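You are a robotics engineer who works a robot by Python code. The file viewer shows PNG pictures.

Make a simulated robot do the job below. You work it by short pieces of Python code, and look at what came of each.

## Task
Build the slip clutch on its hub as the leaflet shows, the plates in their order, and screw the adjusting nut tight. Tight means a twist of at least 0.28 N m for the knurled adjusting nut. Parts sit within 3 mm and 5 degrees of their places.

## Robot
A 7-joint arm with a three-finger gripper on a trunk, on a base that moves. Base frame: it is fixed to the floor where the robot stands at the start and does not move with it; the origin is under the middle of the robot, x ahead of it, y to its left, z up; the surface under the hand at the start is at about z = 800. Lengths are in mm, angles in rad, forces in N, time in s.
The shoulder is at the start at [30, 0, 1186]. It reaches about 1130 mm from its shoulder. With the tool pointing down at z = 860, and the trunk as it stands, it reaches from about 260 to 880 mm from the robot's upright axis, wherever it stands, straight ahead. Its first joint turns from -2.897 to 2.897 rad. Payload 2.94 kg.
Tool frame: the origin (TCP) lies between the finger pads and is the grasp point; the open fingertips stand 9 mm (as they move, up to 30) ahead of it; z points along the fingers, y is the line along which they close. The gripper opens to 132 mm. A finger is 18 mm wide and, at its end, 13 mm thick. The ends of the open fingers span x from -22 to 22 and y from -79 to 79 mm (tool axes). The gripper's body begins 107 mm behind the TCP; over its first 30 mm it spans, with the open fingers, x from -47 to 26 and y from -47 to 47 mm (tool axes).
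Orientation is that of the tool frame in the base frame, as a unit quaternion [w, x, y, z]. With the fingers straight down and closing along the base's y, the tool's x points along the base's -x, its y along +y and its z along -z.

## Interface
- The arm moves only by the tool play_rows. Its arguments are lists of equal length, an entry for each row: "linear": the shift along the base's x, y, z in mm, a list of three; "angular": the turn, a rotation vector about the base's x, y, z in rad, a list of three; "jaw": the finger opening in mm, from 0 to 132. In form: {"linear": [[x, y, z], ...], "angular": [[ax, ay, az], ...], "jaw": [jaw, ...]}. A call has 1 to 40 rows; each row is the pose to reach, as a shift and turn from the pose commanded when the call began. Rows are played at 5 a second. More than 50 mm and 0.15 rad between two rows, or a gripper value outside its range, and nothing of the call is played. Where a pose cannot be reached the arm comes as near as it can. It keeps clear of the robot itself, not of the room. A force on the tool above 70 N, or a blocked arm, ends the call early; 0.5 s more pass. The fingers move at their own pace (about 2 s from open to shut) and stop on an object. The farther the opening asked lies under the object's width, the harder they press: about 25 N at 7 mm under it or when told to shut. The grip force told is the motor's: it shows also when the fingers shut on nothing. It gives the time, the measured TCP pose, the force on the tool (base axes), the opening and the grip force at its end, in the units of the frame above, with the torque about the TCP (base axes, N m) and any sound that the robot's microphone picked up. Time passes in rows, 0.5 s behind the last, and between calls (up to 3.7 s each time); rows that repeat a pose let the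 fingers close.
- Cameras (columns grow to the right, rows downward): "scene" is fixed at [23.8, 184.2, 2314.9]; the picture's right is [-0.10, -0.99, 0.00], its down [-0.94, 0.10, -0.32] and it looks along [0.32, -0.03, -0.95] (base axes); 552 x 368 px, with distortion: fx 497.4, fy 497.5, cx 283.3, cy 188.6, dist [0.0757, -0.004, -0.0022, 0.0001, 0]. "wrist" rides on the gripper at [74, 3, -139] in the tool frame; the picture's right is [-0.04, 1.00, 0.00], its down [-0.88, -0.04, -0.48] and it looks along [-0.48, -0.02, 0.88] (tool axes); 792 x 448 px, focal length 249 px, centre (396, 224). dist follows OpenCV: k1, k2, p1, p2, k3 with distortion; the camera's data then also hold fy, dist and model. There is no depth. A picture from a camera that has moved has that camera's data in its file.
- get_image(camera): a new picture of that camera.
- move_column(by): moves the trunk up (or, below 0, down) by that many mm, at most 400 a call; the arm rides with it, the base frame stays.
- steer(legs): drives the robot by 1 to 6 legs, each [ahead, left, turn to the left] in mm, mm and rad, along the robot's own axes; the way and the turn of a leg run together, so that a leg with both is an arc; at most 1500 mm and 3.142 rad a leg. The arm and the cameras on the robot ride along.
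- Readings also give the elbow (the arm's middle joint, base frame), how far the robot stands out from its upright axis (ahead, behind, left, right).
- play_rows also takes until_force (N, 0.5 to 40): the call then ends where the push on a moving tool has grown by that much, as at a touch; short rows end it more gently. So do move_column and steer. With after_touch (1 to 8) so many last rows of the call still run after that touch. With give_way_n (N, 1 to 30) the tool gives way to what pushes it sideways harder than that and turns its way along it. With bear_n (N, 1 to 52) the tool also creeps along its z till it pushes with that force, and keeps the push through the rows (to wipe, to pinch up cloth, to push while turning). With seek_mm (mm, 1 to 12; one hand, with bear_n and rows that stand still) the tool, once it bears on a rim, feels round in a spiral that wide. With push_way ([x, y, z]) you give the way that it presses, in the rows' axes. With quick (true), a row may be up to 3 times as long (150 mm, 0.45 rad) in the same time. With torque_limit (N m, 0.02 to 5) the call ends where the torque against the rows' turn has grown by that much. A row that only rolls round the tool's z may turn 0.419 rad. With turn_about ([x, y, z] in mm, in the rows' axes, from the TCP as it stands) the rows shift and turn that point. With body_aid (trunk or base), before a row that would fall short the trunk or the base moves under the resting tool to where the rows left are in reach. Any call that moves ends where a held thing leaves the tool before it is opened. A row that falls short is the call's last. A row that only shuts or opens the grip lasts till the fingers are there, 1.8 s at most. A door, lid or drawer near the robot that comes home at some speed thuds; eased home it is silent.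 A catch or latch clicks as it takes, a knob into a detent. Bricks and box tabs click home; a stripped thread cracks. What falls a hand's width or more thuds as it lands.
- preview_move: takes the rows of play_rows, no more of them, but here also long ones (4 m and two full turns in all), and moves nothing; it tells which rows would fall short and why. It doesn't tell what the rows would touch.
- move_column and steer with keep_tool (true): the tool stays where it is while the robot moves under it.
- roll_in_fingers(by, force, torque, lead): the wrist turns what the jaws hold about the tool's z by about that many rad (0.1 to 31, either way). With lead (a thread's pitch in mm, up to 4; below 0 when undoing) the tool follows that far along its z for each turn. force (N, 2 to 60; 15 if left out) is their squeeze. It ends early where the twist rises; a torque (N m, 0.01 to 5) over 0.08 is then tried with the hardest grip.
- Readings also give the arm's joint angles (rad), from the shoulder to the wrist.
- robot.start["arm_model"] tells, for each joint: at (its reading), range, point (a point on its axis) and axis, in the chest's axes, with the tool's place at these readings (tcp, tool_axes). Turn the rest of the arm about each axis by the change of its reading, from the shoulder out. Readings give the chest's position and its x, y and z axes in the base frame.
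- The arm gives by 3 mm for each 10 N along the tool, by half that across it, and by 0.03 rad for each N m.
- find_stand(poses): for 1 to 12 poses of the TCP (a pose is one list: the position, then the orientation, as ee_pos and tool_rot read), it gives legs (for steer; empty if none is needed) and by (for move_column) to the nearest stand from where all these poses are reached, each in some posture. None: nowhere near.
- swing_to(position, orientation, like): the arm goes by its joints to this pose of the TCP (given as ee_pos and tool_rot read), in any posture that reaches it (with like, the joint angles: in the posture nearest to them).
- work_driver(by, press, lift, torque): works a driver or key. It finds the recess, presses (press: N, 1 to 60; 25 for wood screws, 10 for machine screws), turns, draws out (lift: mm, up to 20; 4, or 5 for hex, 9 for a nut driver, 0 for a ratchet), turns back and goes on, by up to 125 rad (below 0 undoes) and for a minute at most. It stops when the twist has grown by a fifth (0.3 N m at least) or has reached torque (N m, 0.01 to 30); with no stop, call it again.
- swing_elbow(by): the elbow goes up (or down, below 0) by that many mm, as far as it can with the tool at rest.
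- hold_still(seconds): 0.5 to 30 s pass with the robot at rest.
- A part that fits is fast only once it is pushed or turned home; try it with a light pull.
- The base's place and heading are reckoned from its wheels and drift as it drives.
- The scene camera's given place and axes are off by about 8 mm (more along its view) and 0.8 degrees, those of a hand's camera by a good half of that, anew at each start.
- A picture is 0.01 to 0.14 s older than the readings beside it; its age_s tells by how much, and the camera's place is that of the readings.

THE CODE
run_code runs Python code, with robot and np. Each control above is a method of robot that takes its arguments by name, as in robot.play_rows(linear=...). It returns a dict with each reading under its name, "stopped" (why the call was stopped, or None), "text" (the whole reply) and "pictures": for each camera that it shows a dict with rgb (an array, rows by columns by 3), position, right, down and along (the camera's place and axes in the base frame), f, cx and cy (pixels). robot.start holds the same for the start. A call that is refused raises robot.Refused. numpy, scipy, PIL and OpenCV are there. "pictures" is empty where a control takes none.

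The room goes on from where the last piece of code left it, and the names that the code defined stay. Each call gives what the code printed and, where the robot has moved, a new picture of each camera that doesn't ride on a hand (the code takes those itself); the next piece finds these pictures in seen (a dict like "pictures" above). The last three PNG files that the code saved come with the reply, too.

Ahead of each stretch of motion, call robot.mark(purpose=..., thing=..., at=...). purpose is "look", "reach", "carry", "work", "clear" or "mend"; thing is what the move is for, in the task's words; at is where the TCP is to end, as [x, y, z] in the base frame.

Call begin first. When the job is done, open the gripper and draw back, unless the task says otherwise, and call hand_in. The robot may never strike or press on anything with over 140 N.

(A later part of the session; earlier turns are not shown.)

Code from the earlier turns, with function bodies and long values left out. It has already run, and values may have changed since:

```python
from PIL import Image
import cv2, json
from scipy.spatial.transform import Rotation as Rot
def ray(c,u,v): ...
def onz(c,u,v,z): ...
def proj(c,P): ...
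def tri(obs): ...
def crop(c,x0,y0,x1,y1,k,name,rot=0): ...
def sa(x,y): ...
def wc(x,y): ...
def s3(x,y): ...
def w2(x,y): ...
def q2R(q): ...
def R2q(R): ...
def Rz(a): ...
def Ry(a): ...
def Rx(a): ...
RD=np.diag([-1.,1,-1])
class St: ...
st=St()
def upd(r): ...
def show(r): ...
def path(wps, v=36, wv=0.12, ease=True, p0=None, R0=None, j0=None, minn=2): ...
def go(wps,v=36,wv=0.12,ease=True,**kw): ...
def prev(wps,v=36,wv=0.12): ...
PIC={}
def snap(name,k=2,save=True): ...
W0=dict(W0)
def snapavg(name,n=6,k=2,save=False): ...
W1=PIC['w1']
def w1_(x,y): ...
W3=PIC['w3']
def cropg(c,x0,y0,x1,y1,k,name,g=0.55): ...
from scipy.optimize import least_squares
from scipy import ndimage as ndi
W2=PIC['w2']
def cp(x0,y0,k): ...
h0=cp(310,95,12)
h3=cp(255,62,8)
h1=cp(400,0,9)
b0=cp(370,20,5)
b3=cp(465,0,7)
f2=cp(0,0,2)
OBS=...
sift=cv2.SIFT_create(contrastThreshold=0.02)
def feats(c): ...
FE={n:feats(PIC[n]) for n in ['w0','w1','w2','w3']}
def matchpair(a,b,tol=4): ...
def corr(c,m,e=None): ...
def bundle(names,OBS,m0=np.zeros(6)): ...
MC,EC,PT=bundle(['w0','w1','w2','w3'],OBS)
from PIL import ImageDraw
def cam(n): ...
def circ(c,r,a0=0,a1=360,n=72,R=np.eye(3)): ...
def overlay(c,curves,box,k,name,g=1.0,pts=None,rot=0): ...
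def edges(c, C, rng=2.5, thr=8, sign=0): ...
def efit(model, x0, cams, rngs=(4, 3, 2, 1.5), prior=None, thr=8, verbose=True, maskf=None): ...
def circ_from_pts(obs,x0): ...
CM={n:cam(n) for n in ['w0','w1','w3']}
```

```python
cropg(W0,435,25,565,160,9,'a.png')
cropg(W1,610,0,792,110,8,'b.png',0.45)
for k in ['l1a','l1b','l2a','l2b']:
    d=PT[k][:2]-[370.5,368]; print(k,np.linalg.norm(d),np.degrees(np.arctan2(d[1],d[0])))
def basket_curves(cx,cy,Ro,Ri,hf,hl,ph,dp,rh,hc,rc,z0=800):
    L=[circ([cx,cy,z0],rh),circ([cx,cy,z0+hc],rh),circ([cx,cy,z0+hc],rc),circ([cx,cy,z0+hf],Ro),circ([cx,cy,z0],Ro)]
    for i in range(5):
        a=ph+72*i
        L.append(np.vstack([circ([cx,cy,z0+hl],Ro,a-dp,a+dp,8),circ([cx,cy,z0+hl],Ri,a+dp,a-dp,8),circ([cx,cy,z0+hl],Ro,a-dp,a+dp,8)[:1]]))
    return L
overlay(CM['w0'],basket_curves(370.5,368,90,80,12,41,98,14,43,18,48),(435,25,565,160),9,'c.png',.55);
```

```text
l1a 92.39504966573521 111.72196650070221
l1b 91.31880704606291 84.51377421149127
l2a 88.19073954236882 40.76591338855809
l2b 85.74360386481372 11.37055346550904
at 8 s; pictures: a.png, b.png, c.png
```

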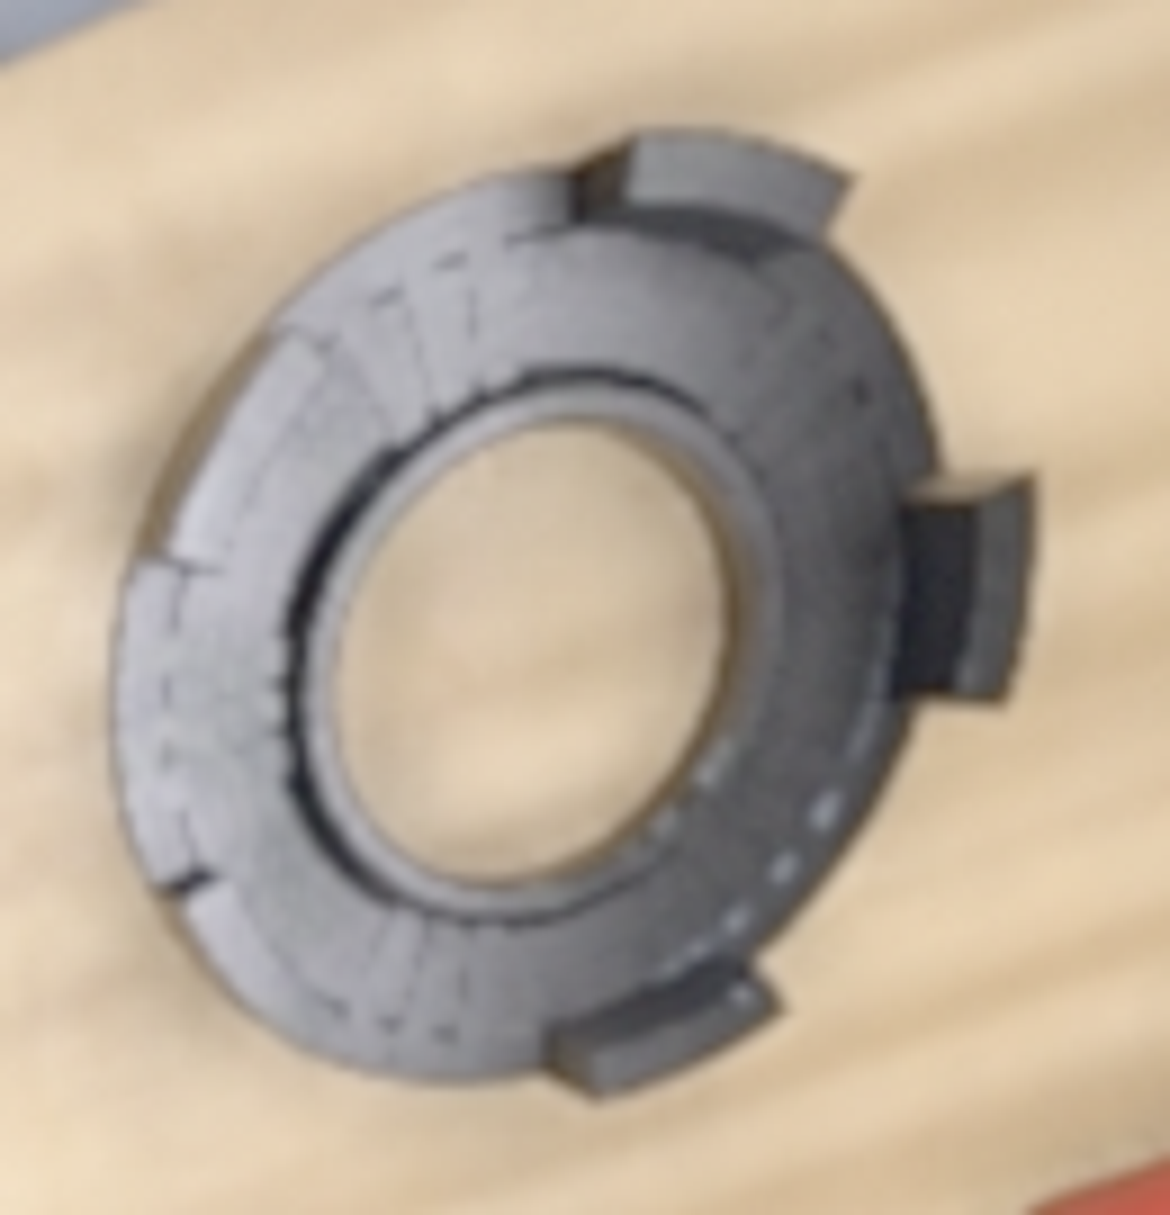

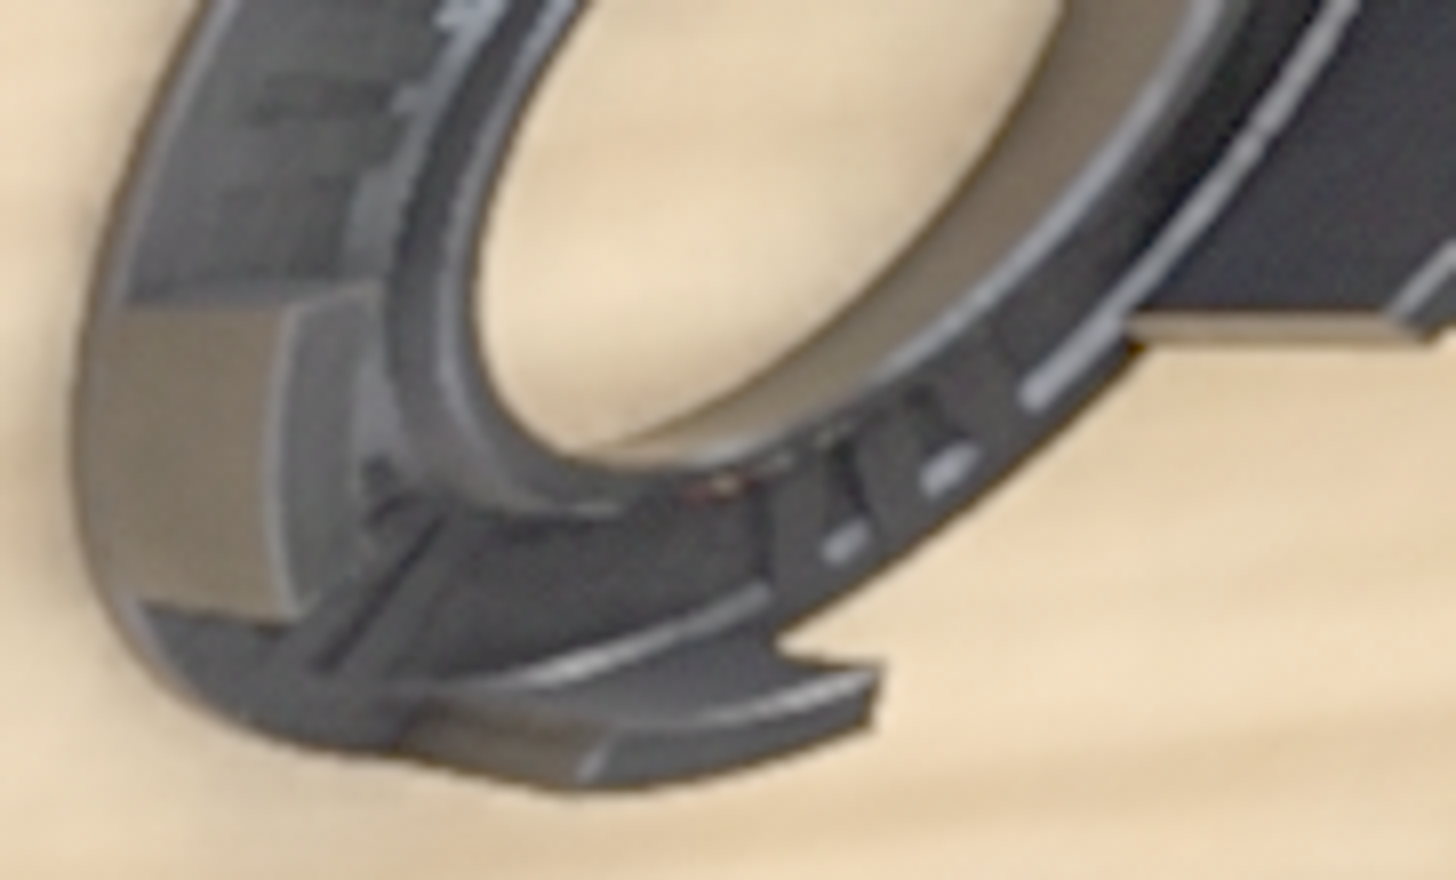

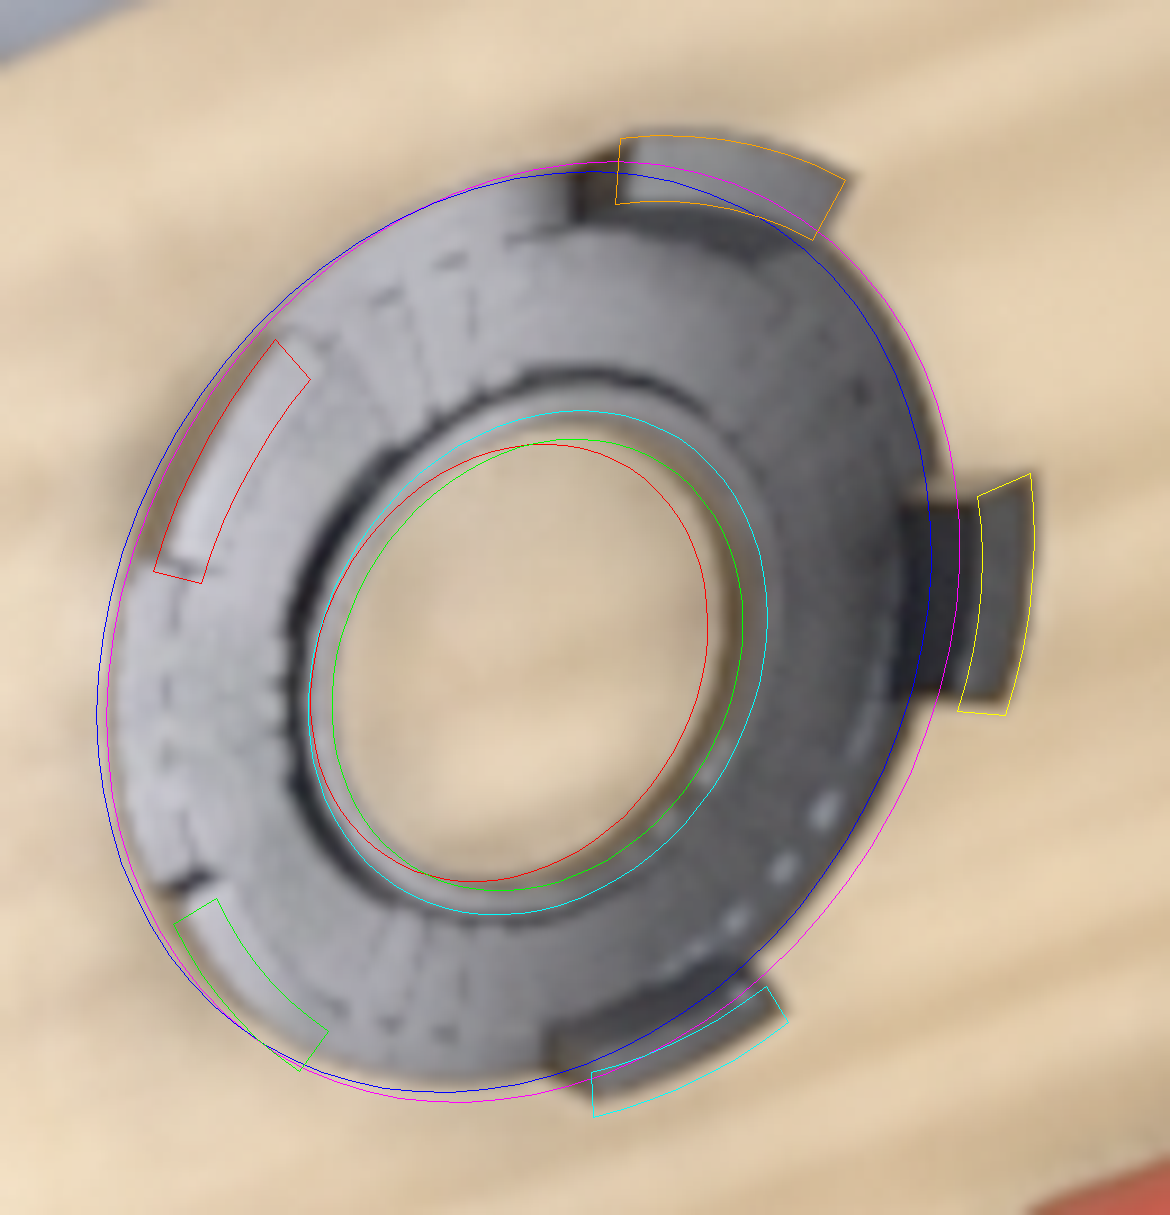

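```python
def azim(c,ctr): d=c['position'][:2]-np.array(ctr[:2]); return np.degrees(np.arctan2(d[1],d[0]))
def bmodel(x,n,z0=800):
    cx,cy,Ro,Ri,hf,hl,ph,dp,rh,hc=x
    az=azim(CM[n],[367,368]); L=[]
    L.append(circ([cx,cy,z0],rh,az+110,az+250,30))
    L.append(circ([cx,cy,z0+hc],rh,az-70,az+70,30))
    L.append(circ([cx,cy,z0],Ro,az-50,az+50,40))
    for i in range(5):
        a=ph+72*i; a0=97+72*i
        far=np.cos(np.radians(a0-az))<0.1
        L.append(circ([cx,cy,z0+hl],Ro,a-dp+2,a+dp-2,12))
        if far:
            L.append(circ([cx,cy,z0+hl],Ri,a-dp+2,a+dp-2,12))
            for sg in(-1,1):
                e=np.array([np.cos(np.radians(a+sg*dp)),np.sin(np.radians(a+sg*dp)),0])
                L.append(np.array([cx,cy,z0+hl])+np.linspace(Ri+2,Ro-2,5)[:,None]*e)
        if np.cos(np.radians(a0+36-az))<-0.2: L.append(circ([cx,cy,z0+hf],Ro,a+dp+12,a+72-dp-12,14))
    return L
xb=efit(bmodel,[367.5,369,88,78,9,42,97,14,45,18],CM,rngs=(3,2.5,2,1.5))
overlay(CM['w0'],basket_curves(*xb,50),(435,25,565,160),8,'a.png',.55)
overlay(CM['w3'],basket_curves(*xb,50),(465,0,685,150),6,'b.png',.55);
```

```text
fit [368.653 369.767  89.469  77.873   5.078  39.438  97.058  14.316  43.21
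  14.257] n 537 med 0.21 sd [0.052 0.076 0.067 0.102 0.208 0.164 0.066 0.056 0.089 0.243]
at 8 s; pictures: a.png, b.png
```

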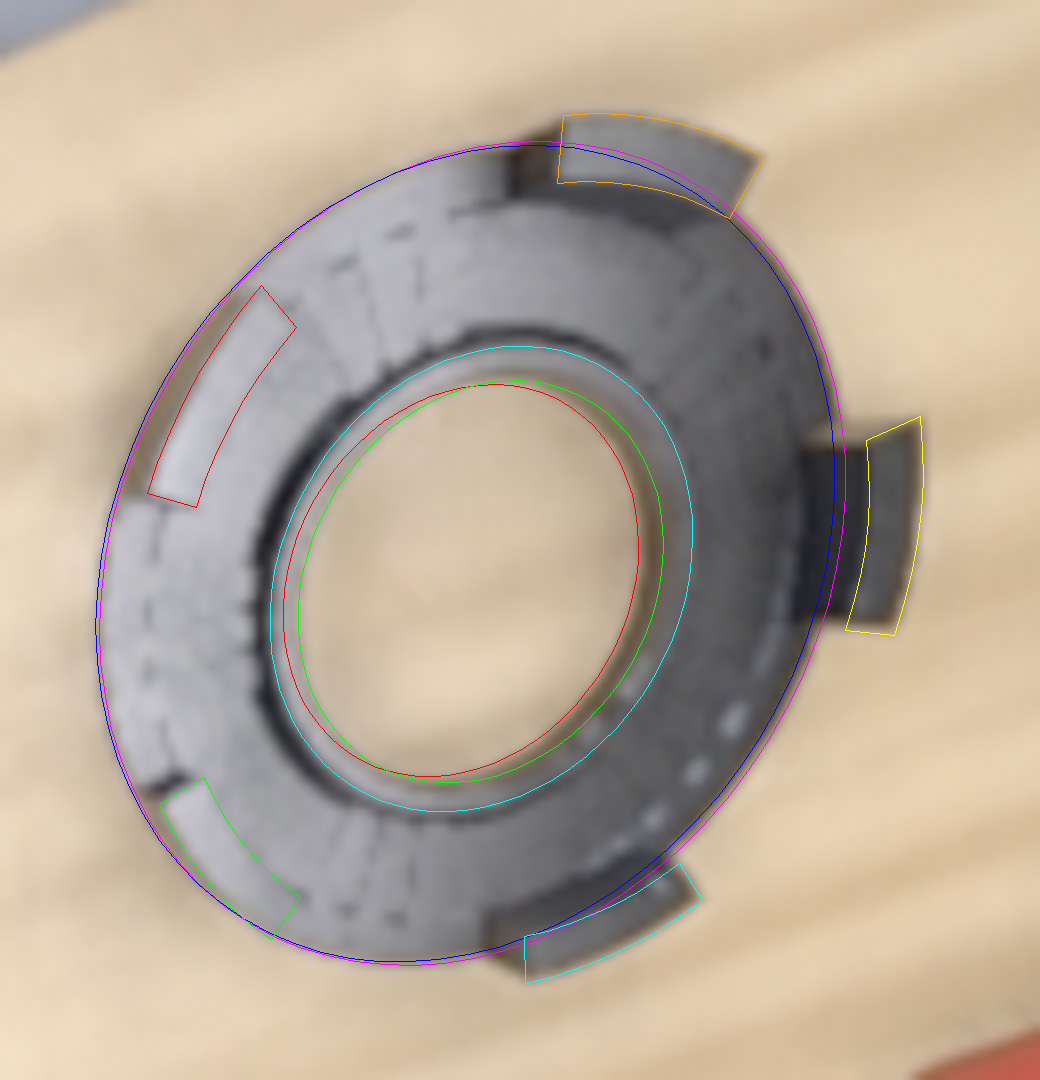

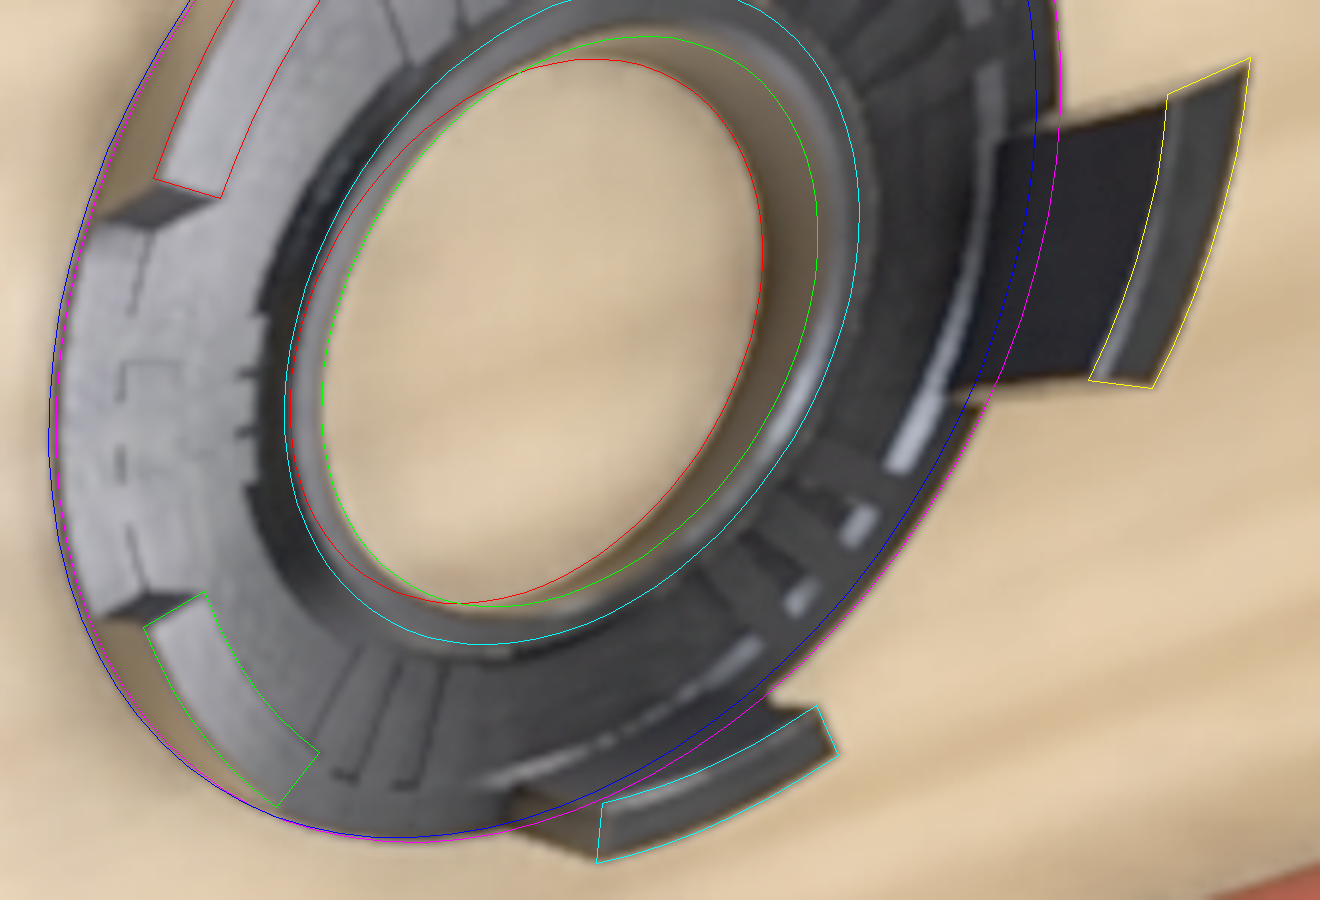

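```python
def e_(a): return np.array([np.cos(np.radians(a)),np.sin(np.radians(a)),0])
pl=np.array([368.6,369.8,0])+83.7*e_(97)
Rb=Rz(7)@RD
robot.mark(purpose='reach',thing='basket',at=[pl[0],pl[1],841])
go([([390,380,960],Rz(5)@RD,50),(pl+[0,0,900],Rb,28)])
c=snapavg('w4',save=True); print(robot.get_image(camera='wrist')['text'])
```

```text
t 10.3 stop None p [358.7, 454.0, 901.1] q [0.001, -0.059, 0.998, -0.002] F [0.4, -0.4, 0.8] T [0.01, 0.0, 0.02] w 27.4 0.0 J [-0.946, 0.478, 0.374, 1.731, -0.003, 0.557, 0.827]
    {"joints allow a turn about the tool's z of": [2.094, -3.84]}
taken
at 10 s; pictures: scene, w4.png
```

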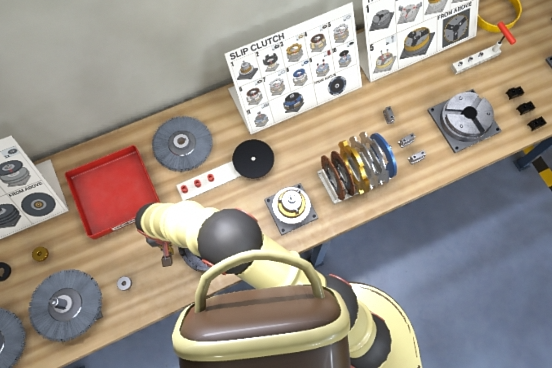

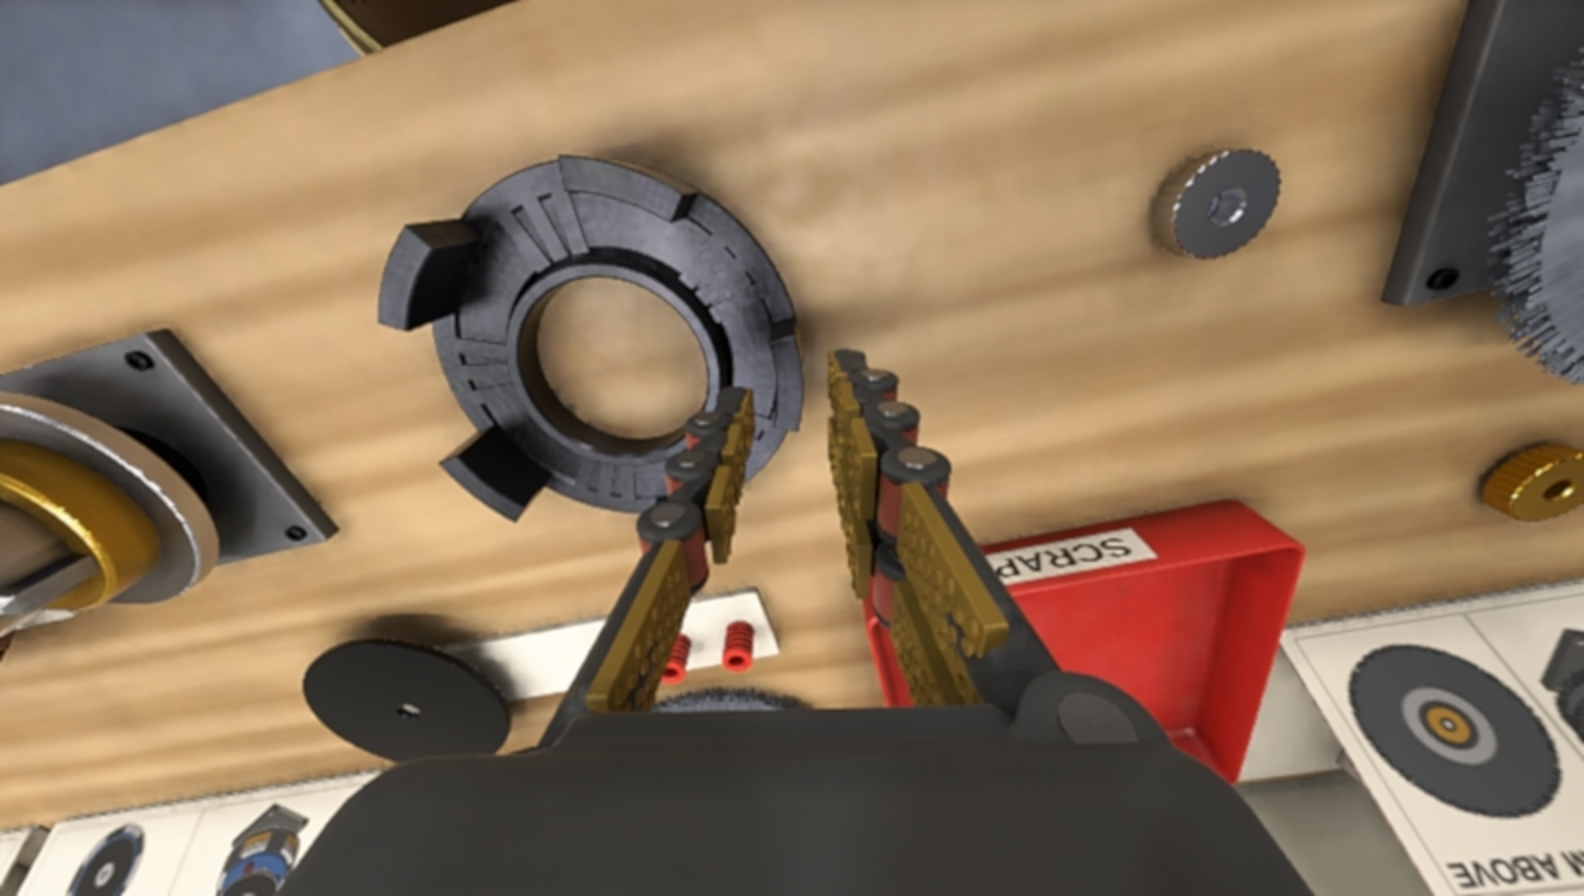

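```python
W4=PIC['w4']
cropg(W4,270,160,540,370,6,'a.png',.6)
def toolcam(c):
    d=dict(c);R=c['R'];d['position']=R.T@(c['position']-c['p'])
    for k in('right','down','along'): d[k]=R.T@c[k]
    return d
for n in ['w0','w1','w2','w3','w4']:
    t=toolcam(PIC[n]);print(n,t['position'],t['right'],t['along'])
TC=toolcam(corr(W4,MC));print(TC['position'])
def onx(c,u,v,x):
    d=ray(c,u,v); return c['position']+d*(x-c['position'][0])/d[0]
CM['w4']=cam('w4')
xb4=efit(bmodel,xb,{'w4':CM['w4']},prior=[5,5,.3,.3,1,1,2,.2,.3,2])
xb=efit(bmodel,xb,CM)
overlay(CM['w4'],basket_curves(*xb,50),(180,65,420,270),6,'b.png',.55);
```

```text
w0 [  73.879    3.421 -139.46 ] [-0.042  0.999 -0.002] [-0.476 -0.018  0.879]
w1 [  74.22     3.604 -139.164] [-0.045  0.999  0.   ] [-0.478 -0.022  0.878]
w2 [  76.263    2.994 -138.294] [-0.043  0.999 -0.001] [-0.476 -0.019  0.879]
w3 [  75.493    2.33  -138.697] [-0.044  0.999  0.001] [-0.473 -0.022  0.881]
w4 [  74.972    1.207 -138.138] [-0.041  0.999 -0.002] [-0.473 -0.018  0.881]
[  77.3      3.252 -141.485]
fit [369.488 371.242  88.972  78.289   7.049  40.675  96.637  15.031  43.513
  17.044] n 213 med 0.12 sd [0.121 0.114 0.148 0.147 0.363 0.313 0.076 0.073 0.115 1.039]
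fit [368.907 369.883  89.472  77.592   4.881  39.421  97.189  14.295  43.204
  14.162] n 727 med 0.28 sd [0.05  0.037 0.054 0.09  0.122 0.096 0.061 0.052 0.067 0.187]
at 10 s; pictures: a.png, b.png
```

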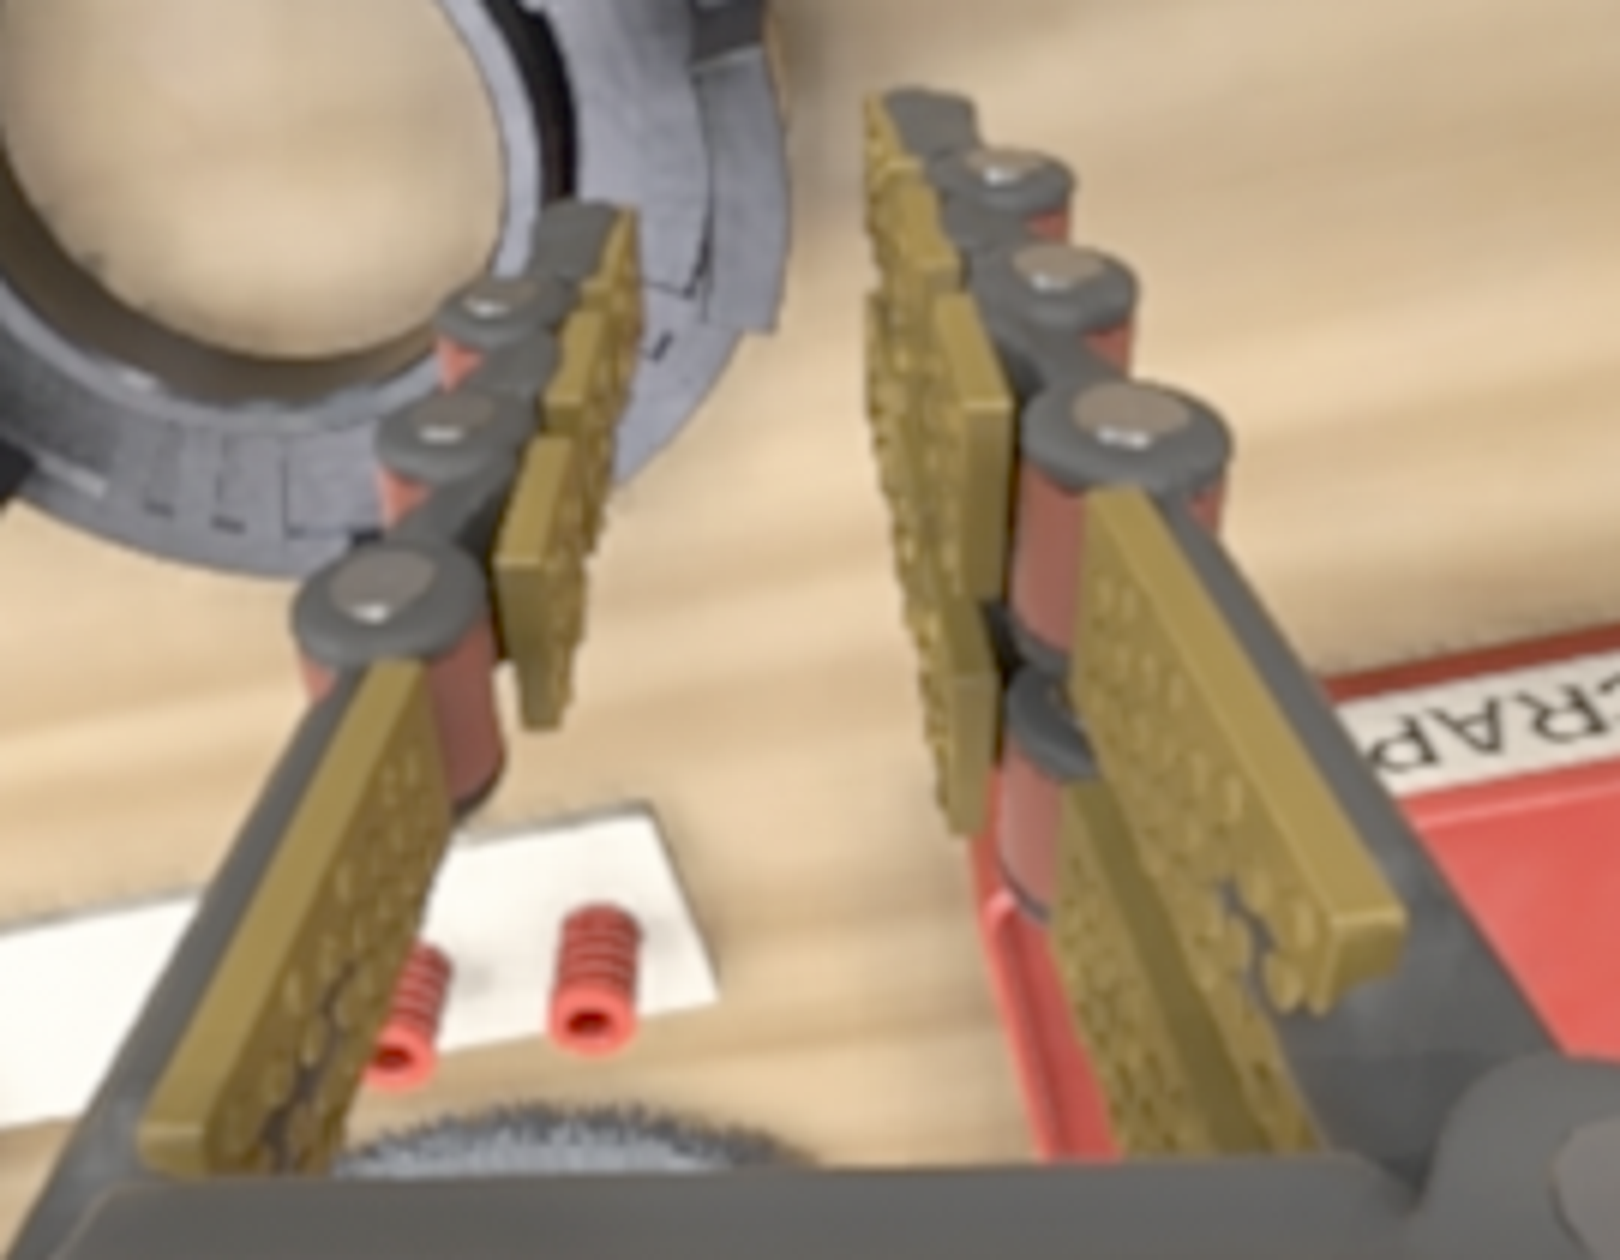

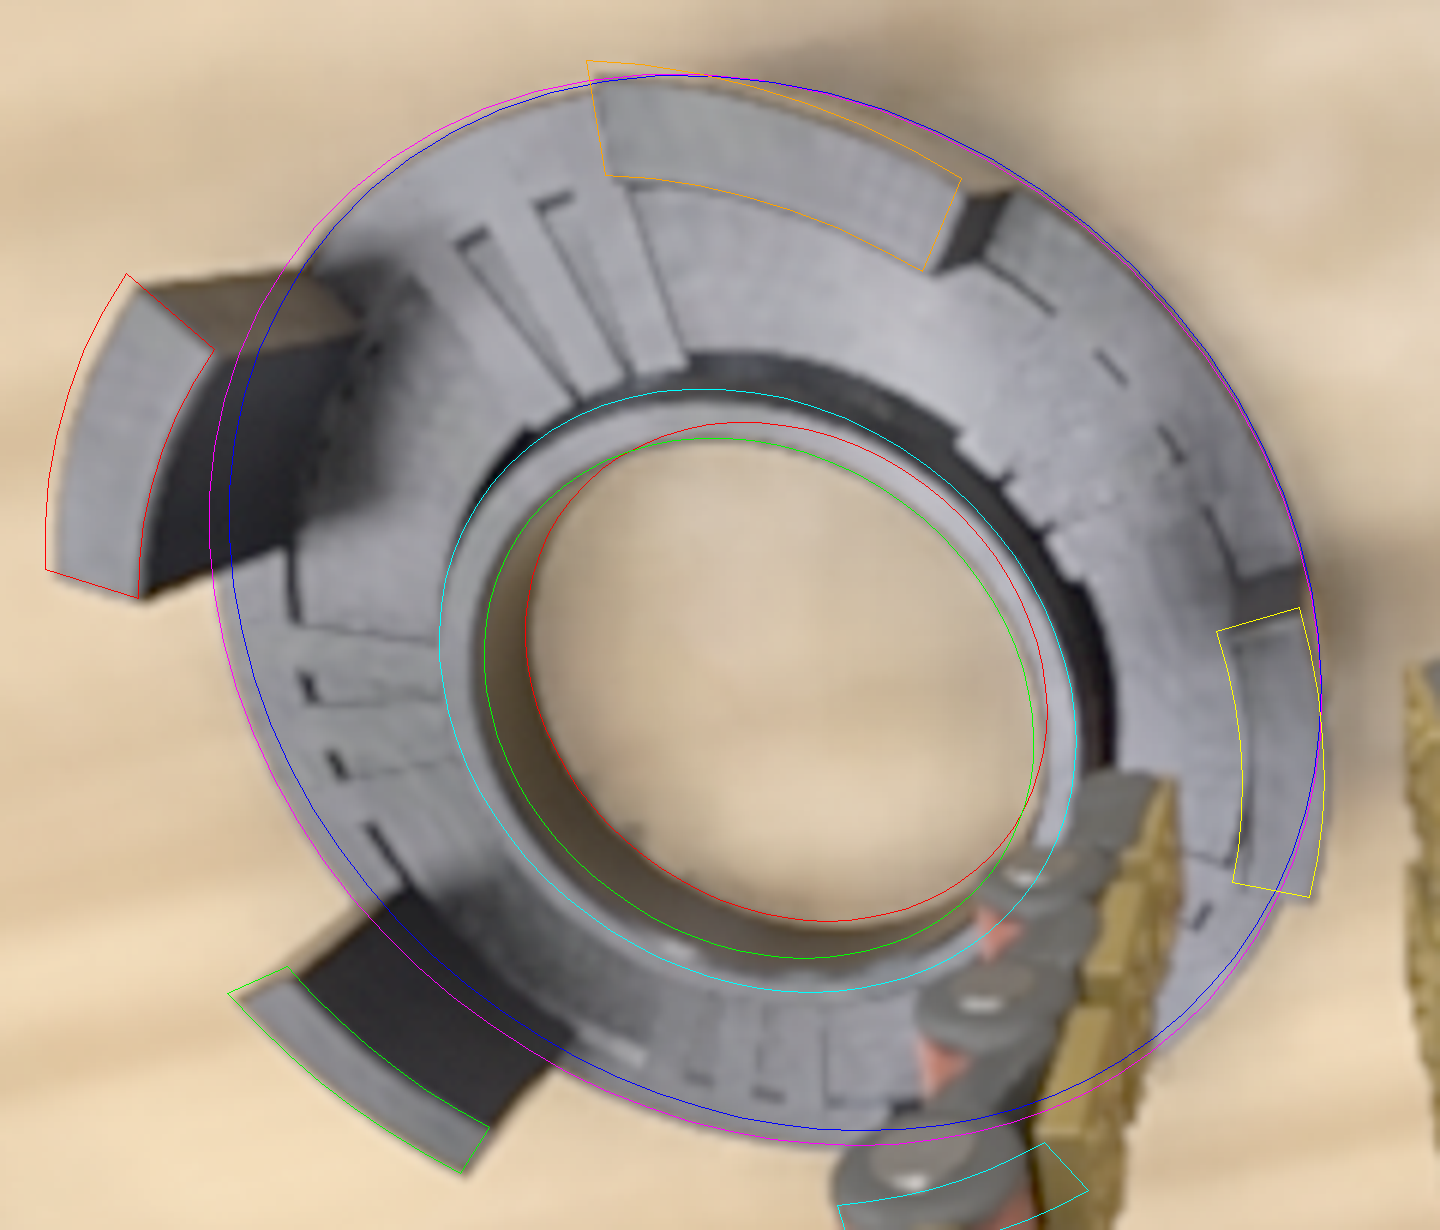

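```python
r=robot.get_image(camera='wrist');print(r.keys())
c=r['pictures']['wrist']
for k in ['position','right','down','along']: print(k,W4[k]*(1 if k=='position' else 100),c[k]*(1 if k=='position' else 100))
print(st.p)
g=lambda a:cv2.cvtColor(a,cv2.COLOR_RGB2GRAY).astype(np.float32)
print(cv2.phaseCorrelate(g(W4['rgb'])[60:190,170:420],g(c['rgb'])[60:190,170:420]))
f=cp(270,160,6)
for nm,(x,y),X in [('tip pad',(636,210),9),('tip back',(545,212),9),('k1 c',(490,297),9),('k1 back',(437,315),9),('k2 c',(443,420),9),('k2 back',(377,440),9),('k3 c',(383,580),9),('k3 back',(292,610),9),('pad1 end',(608,283),9),('pad2 s',(603,315),9),('pad2 e',(578,403),9),('pad3 s',(572,440),9),('pad3 e',(543,565),9),('prox',(205,1135),9),('prox back',(20,1240),9),
 ('tip pad',(866,97),22),('tip back',(968,100),22),('k1 c',(1000,165),22),('k1 back',(1074,180),22),('k2 c',(1057,268),22),('k2 back',(1138,290),22),('k3 c',(1130,415),22),('k3 back',(1232,445),22),('pad1 end',(893,167),22),('pad2 e',(922,263),22),('pad3 e',(965,405),22)]:
    print(nm,onx(TC,*f(x,y),X))
```

```text
dict_keys(['stopped', 'text', 'taken', 'pictures'])
position [ 283.8  446.9 1039.1] [ 283.8  446.9 1039.1]
right [-7.72 99.7  -0.2 ] [-7.72 99.7  -0.2 ]
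down [87.74  6.88 47.47] [87.74  6.88 47.47]
along [ 47.35   3.49 -88.02] [ 47.35   3.49 -88.02]
[358.7 454.  901.1]
((-0.006743643117218312, 0.5086735340453714), 0.9828561109189634)
tip pad [  9.    -13.756  33.38 ]
tip back [  9.    -25.145  33.497]
k1 c [  9.    -28.067   8.376]
k1 back [  9.    -33.103   4.061]
k2 c [  9.    -28.149 -19.141]
k2 back [  9.    -33.588 -22.61 ]
k3 c [  9.    -28.134 -44.764]
k3 back [  9.    -34.321 -48.446]
pad1 end [  9.    -15.314  11.343]
pad2 s [  9.    -15.117   3.02 ]
pad2 e [  9.    -15.733 -16.453]
pad3 s [  9.    -15.54  -23.466]
pad3 e [  9.    -15.695 -43.21 ]
prox [  9.    -26.566 -92.682]
prox back [  9.    -33.655 -97.998]
tip pad [22.    14.976 35.656]
tip back [22.    27.096 33.391]
k1 c [22.    27.667 10.475]
k1 back [22.    34.607  5.394]
k2 c [ 22.     28.912 -16.928]
k2 back [ 22.     35.078 -22.1  ]
k3 c [ 22.     29.538 -44.199]
k3 back [ 22.     35.807 -48.908]
pad1 end [22.    16.267 10.719]
pad2 e [ 22.     16.87  -15.031]
pad3 e [ 22.     17.511 -42.054]
at 10 s; pictures: none, as the robot has not moved
```

```python
_r=np.array([-0.0428,0.9991,-0.001]);_a=np.array([-0.476,-0.0195,0.8792]);_a/=np.linalg.norm(_a);_r-=_a*(_r@_a);_r/=np.linalg.norm(_r)
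MNT=np.array([_r,np.cross(_a,_r),_a]).T; MP=np.array([73.9,3.3,-139.4])
def toolpose(c):
    M=np.array([c['right'],c['down'],c['along']]).T;U,_,Vt=np.linalg.svd(M);R=U@Vt@MNT.T
    return c['position']-R@MP,R
for n in PIC:
    p,R=toolpose(PIC[n]);print(n,p,PIC[n]['p'],np.degrees(Rot.from_matrix(R@PIC[n]['R'].T).as_rotvec()));PIC[n]['p'],PIC[n]['R']=p,R
TC0=dict(position=MP,right=MNT[:,0],down=MNT[:,1],along=MNT[:,2],f=W4['f'],cx=396.,cy=224.)
avg=dict(W3);avg['rgb']=((W3['rgb'].astype(float)+W2['rgb']+W1['rgb'])/3).astype(np.uint8)
cropg(W3,160,200,310,320,10,'a.png',.7)
cropg(W3,480,175,655,290,9,'b.png',.7)
cropg(W4,310,168,485,280,9,'c.png',.7)
```

```text
w0 [ 424.767  176.205 1209.879] [ 424.7  175.9 1209.8] [ 0.067 -0.018  0.016]
w1 [ 570.305   29.19  1064.438] [ 570.3   29.2 1064.5] [-0.028 -0.143 -0.109]
w2 [ 761.467   31.29  1048.477] [ 762.5   31.8 1050.9] [0.003 0.024 0.019]
w3 [468.284 183.588 998.654] [470.3 184.9 999.6] [-0.095  0.175 -0.089]
w4 [357.33  452.038 899.56 ] [358.7 454.  901.1] [0.043 0.224 0.111]
at 10 s; pictures: a.png, b.png, c.png
```

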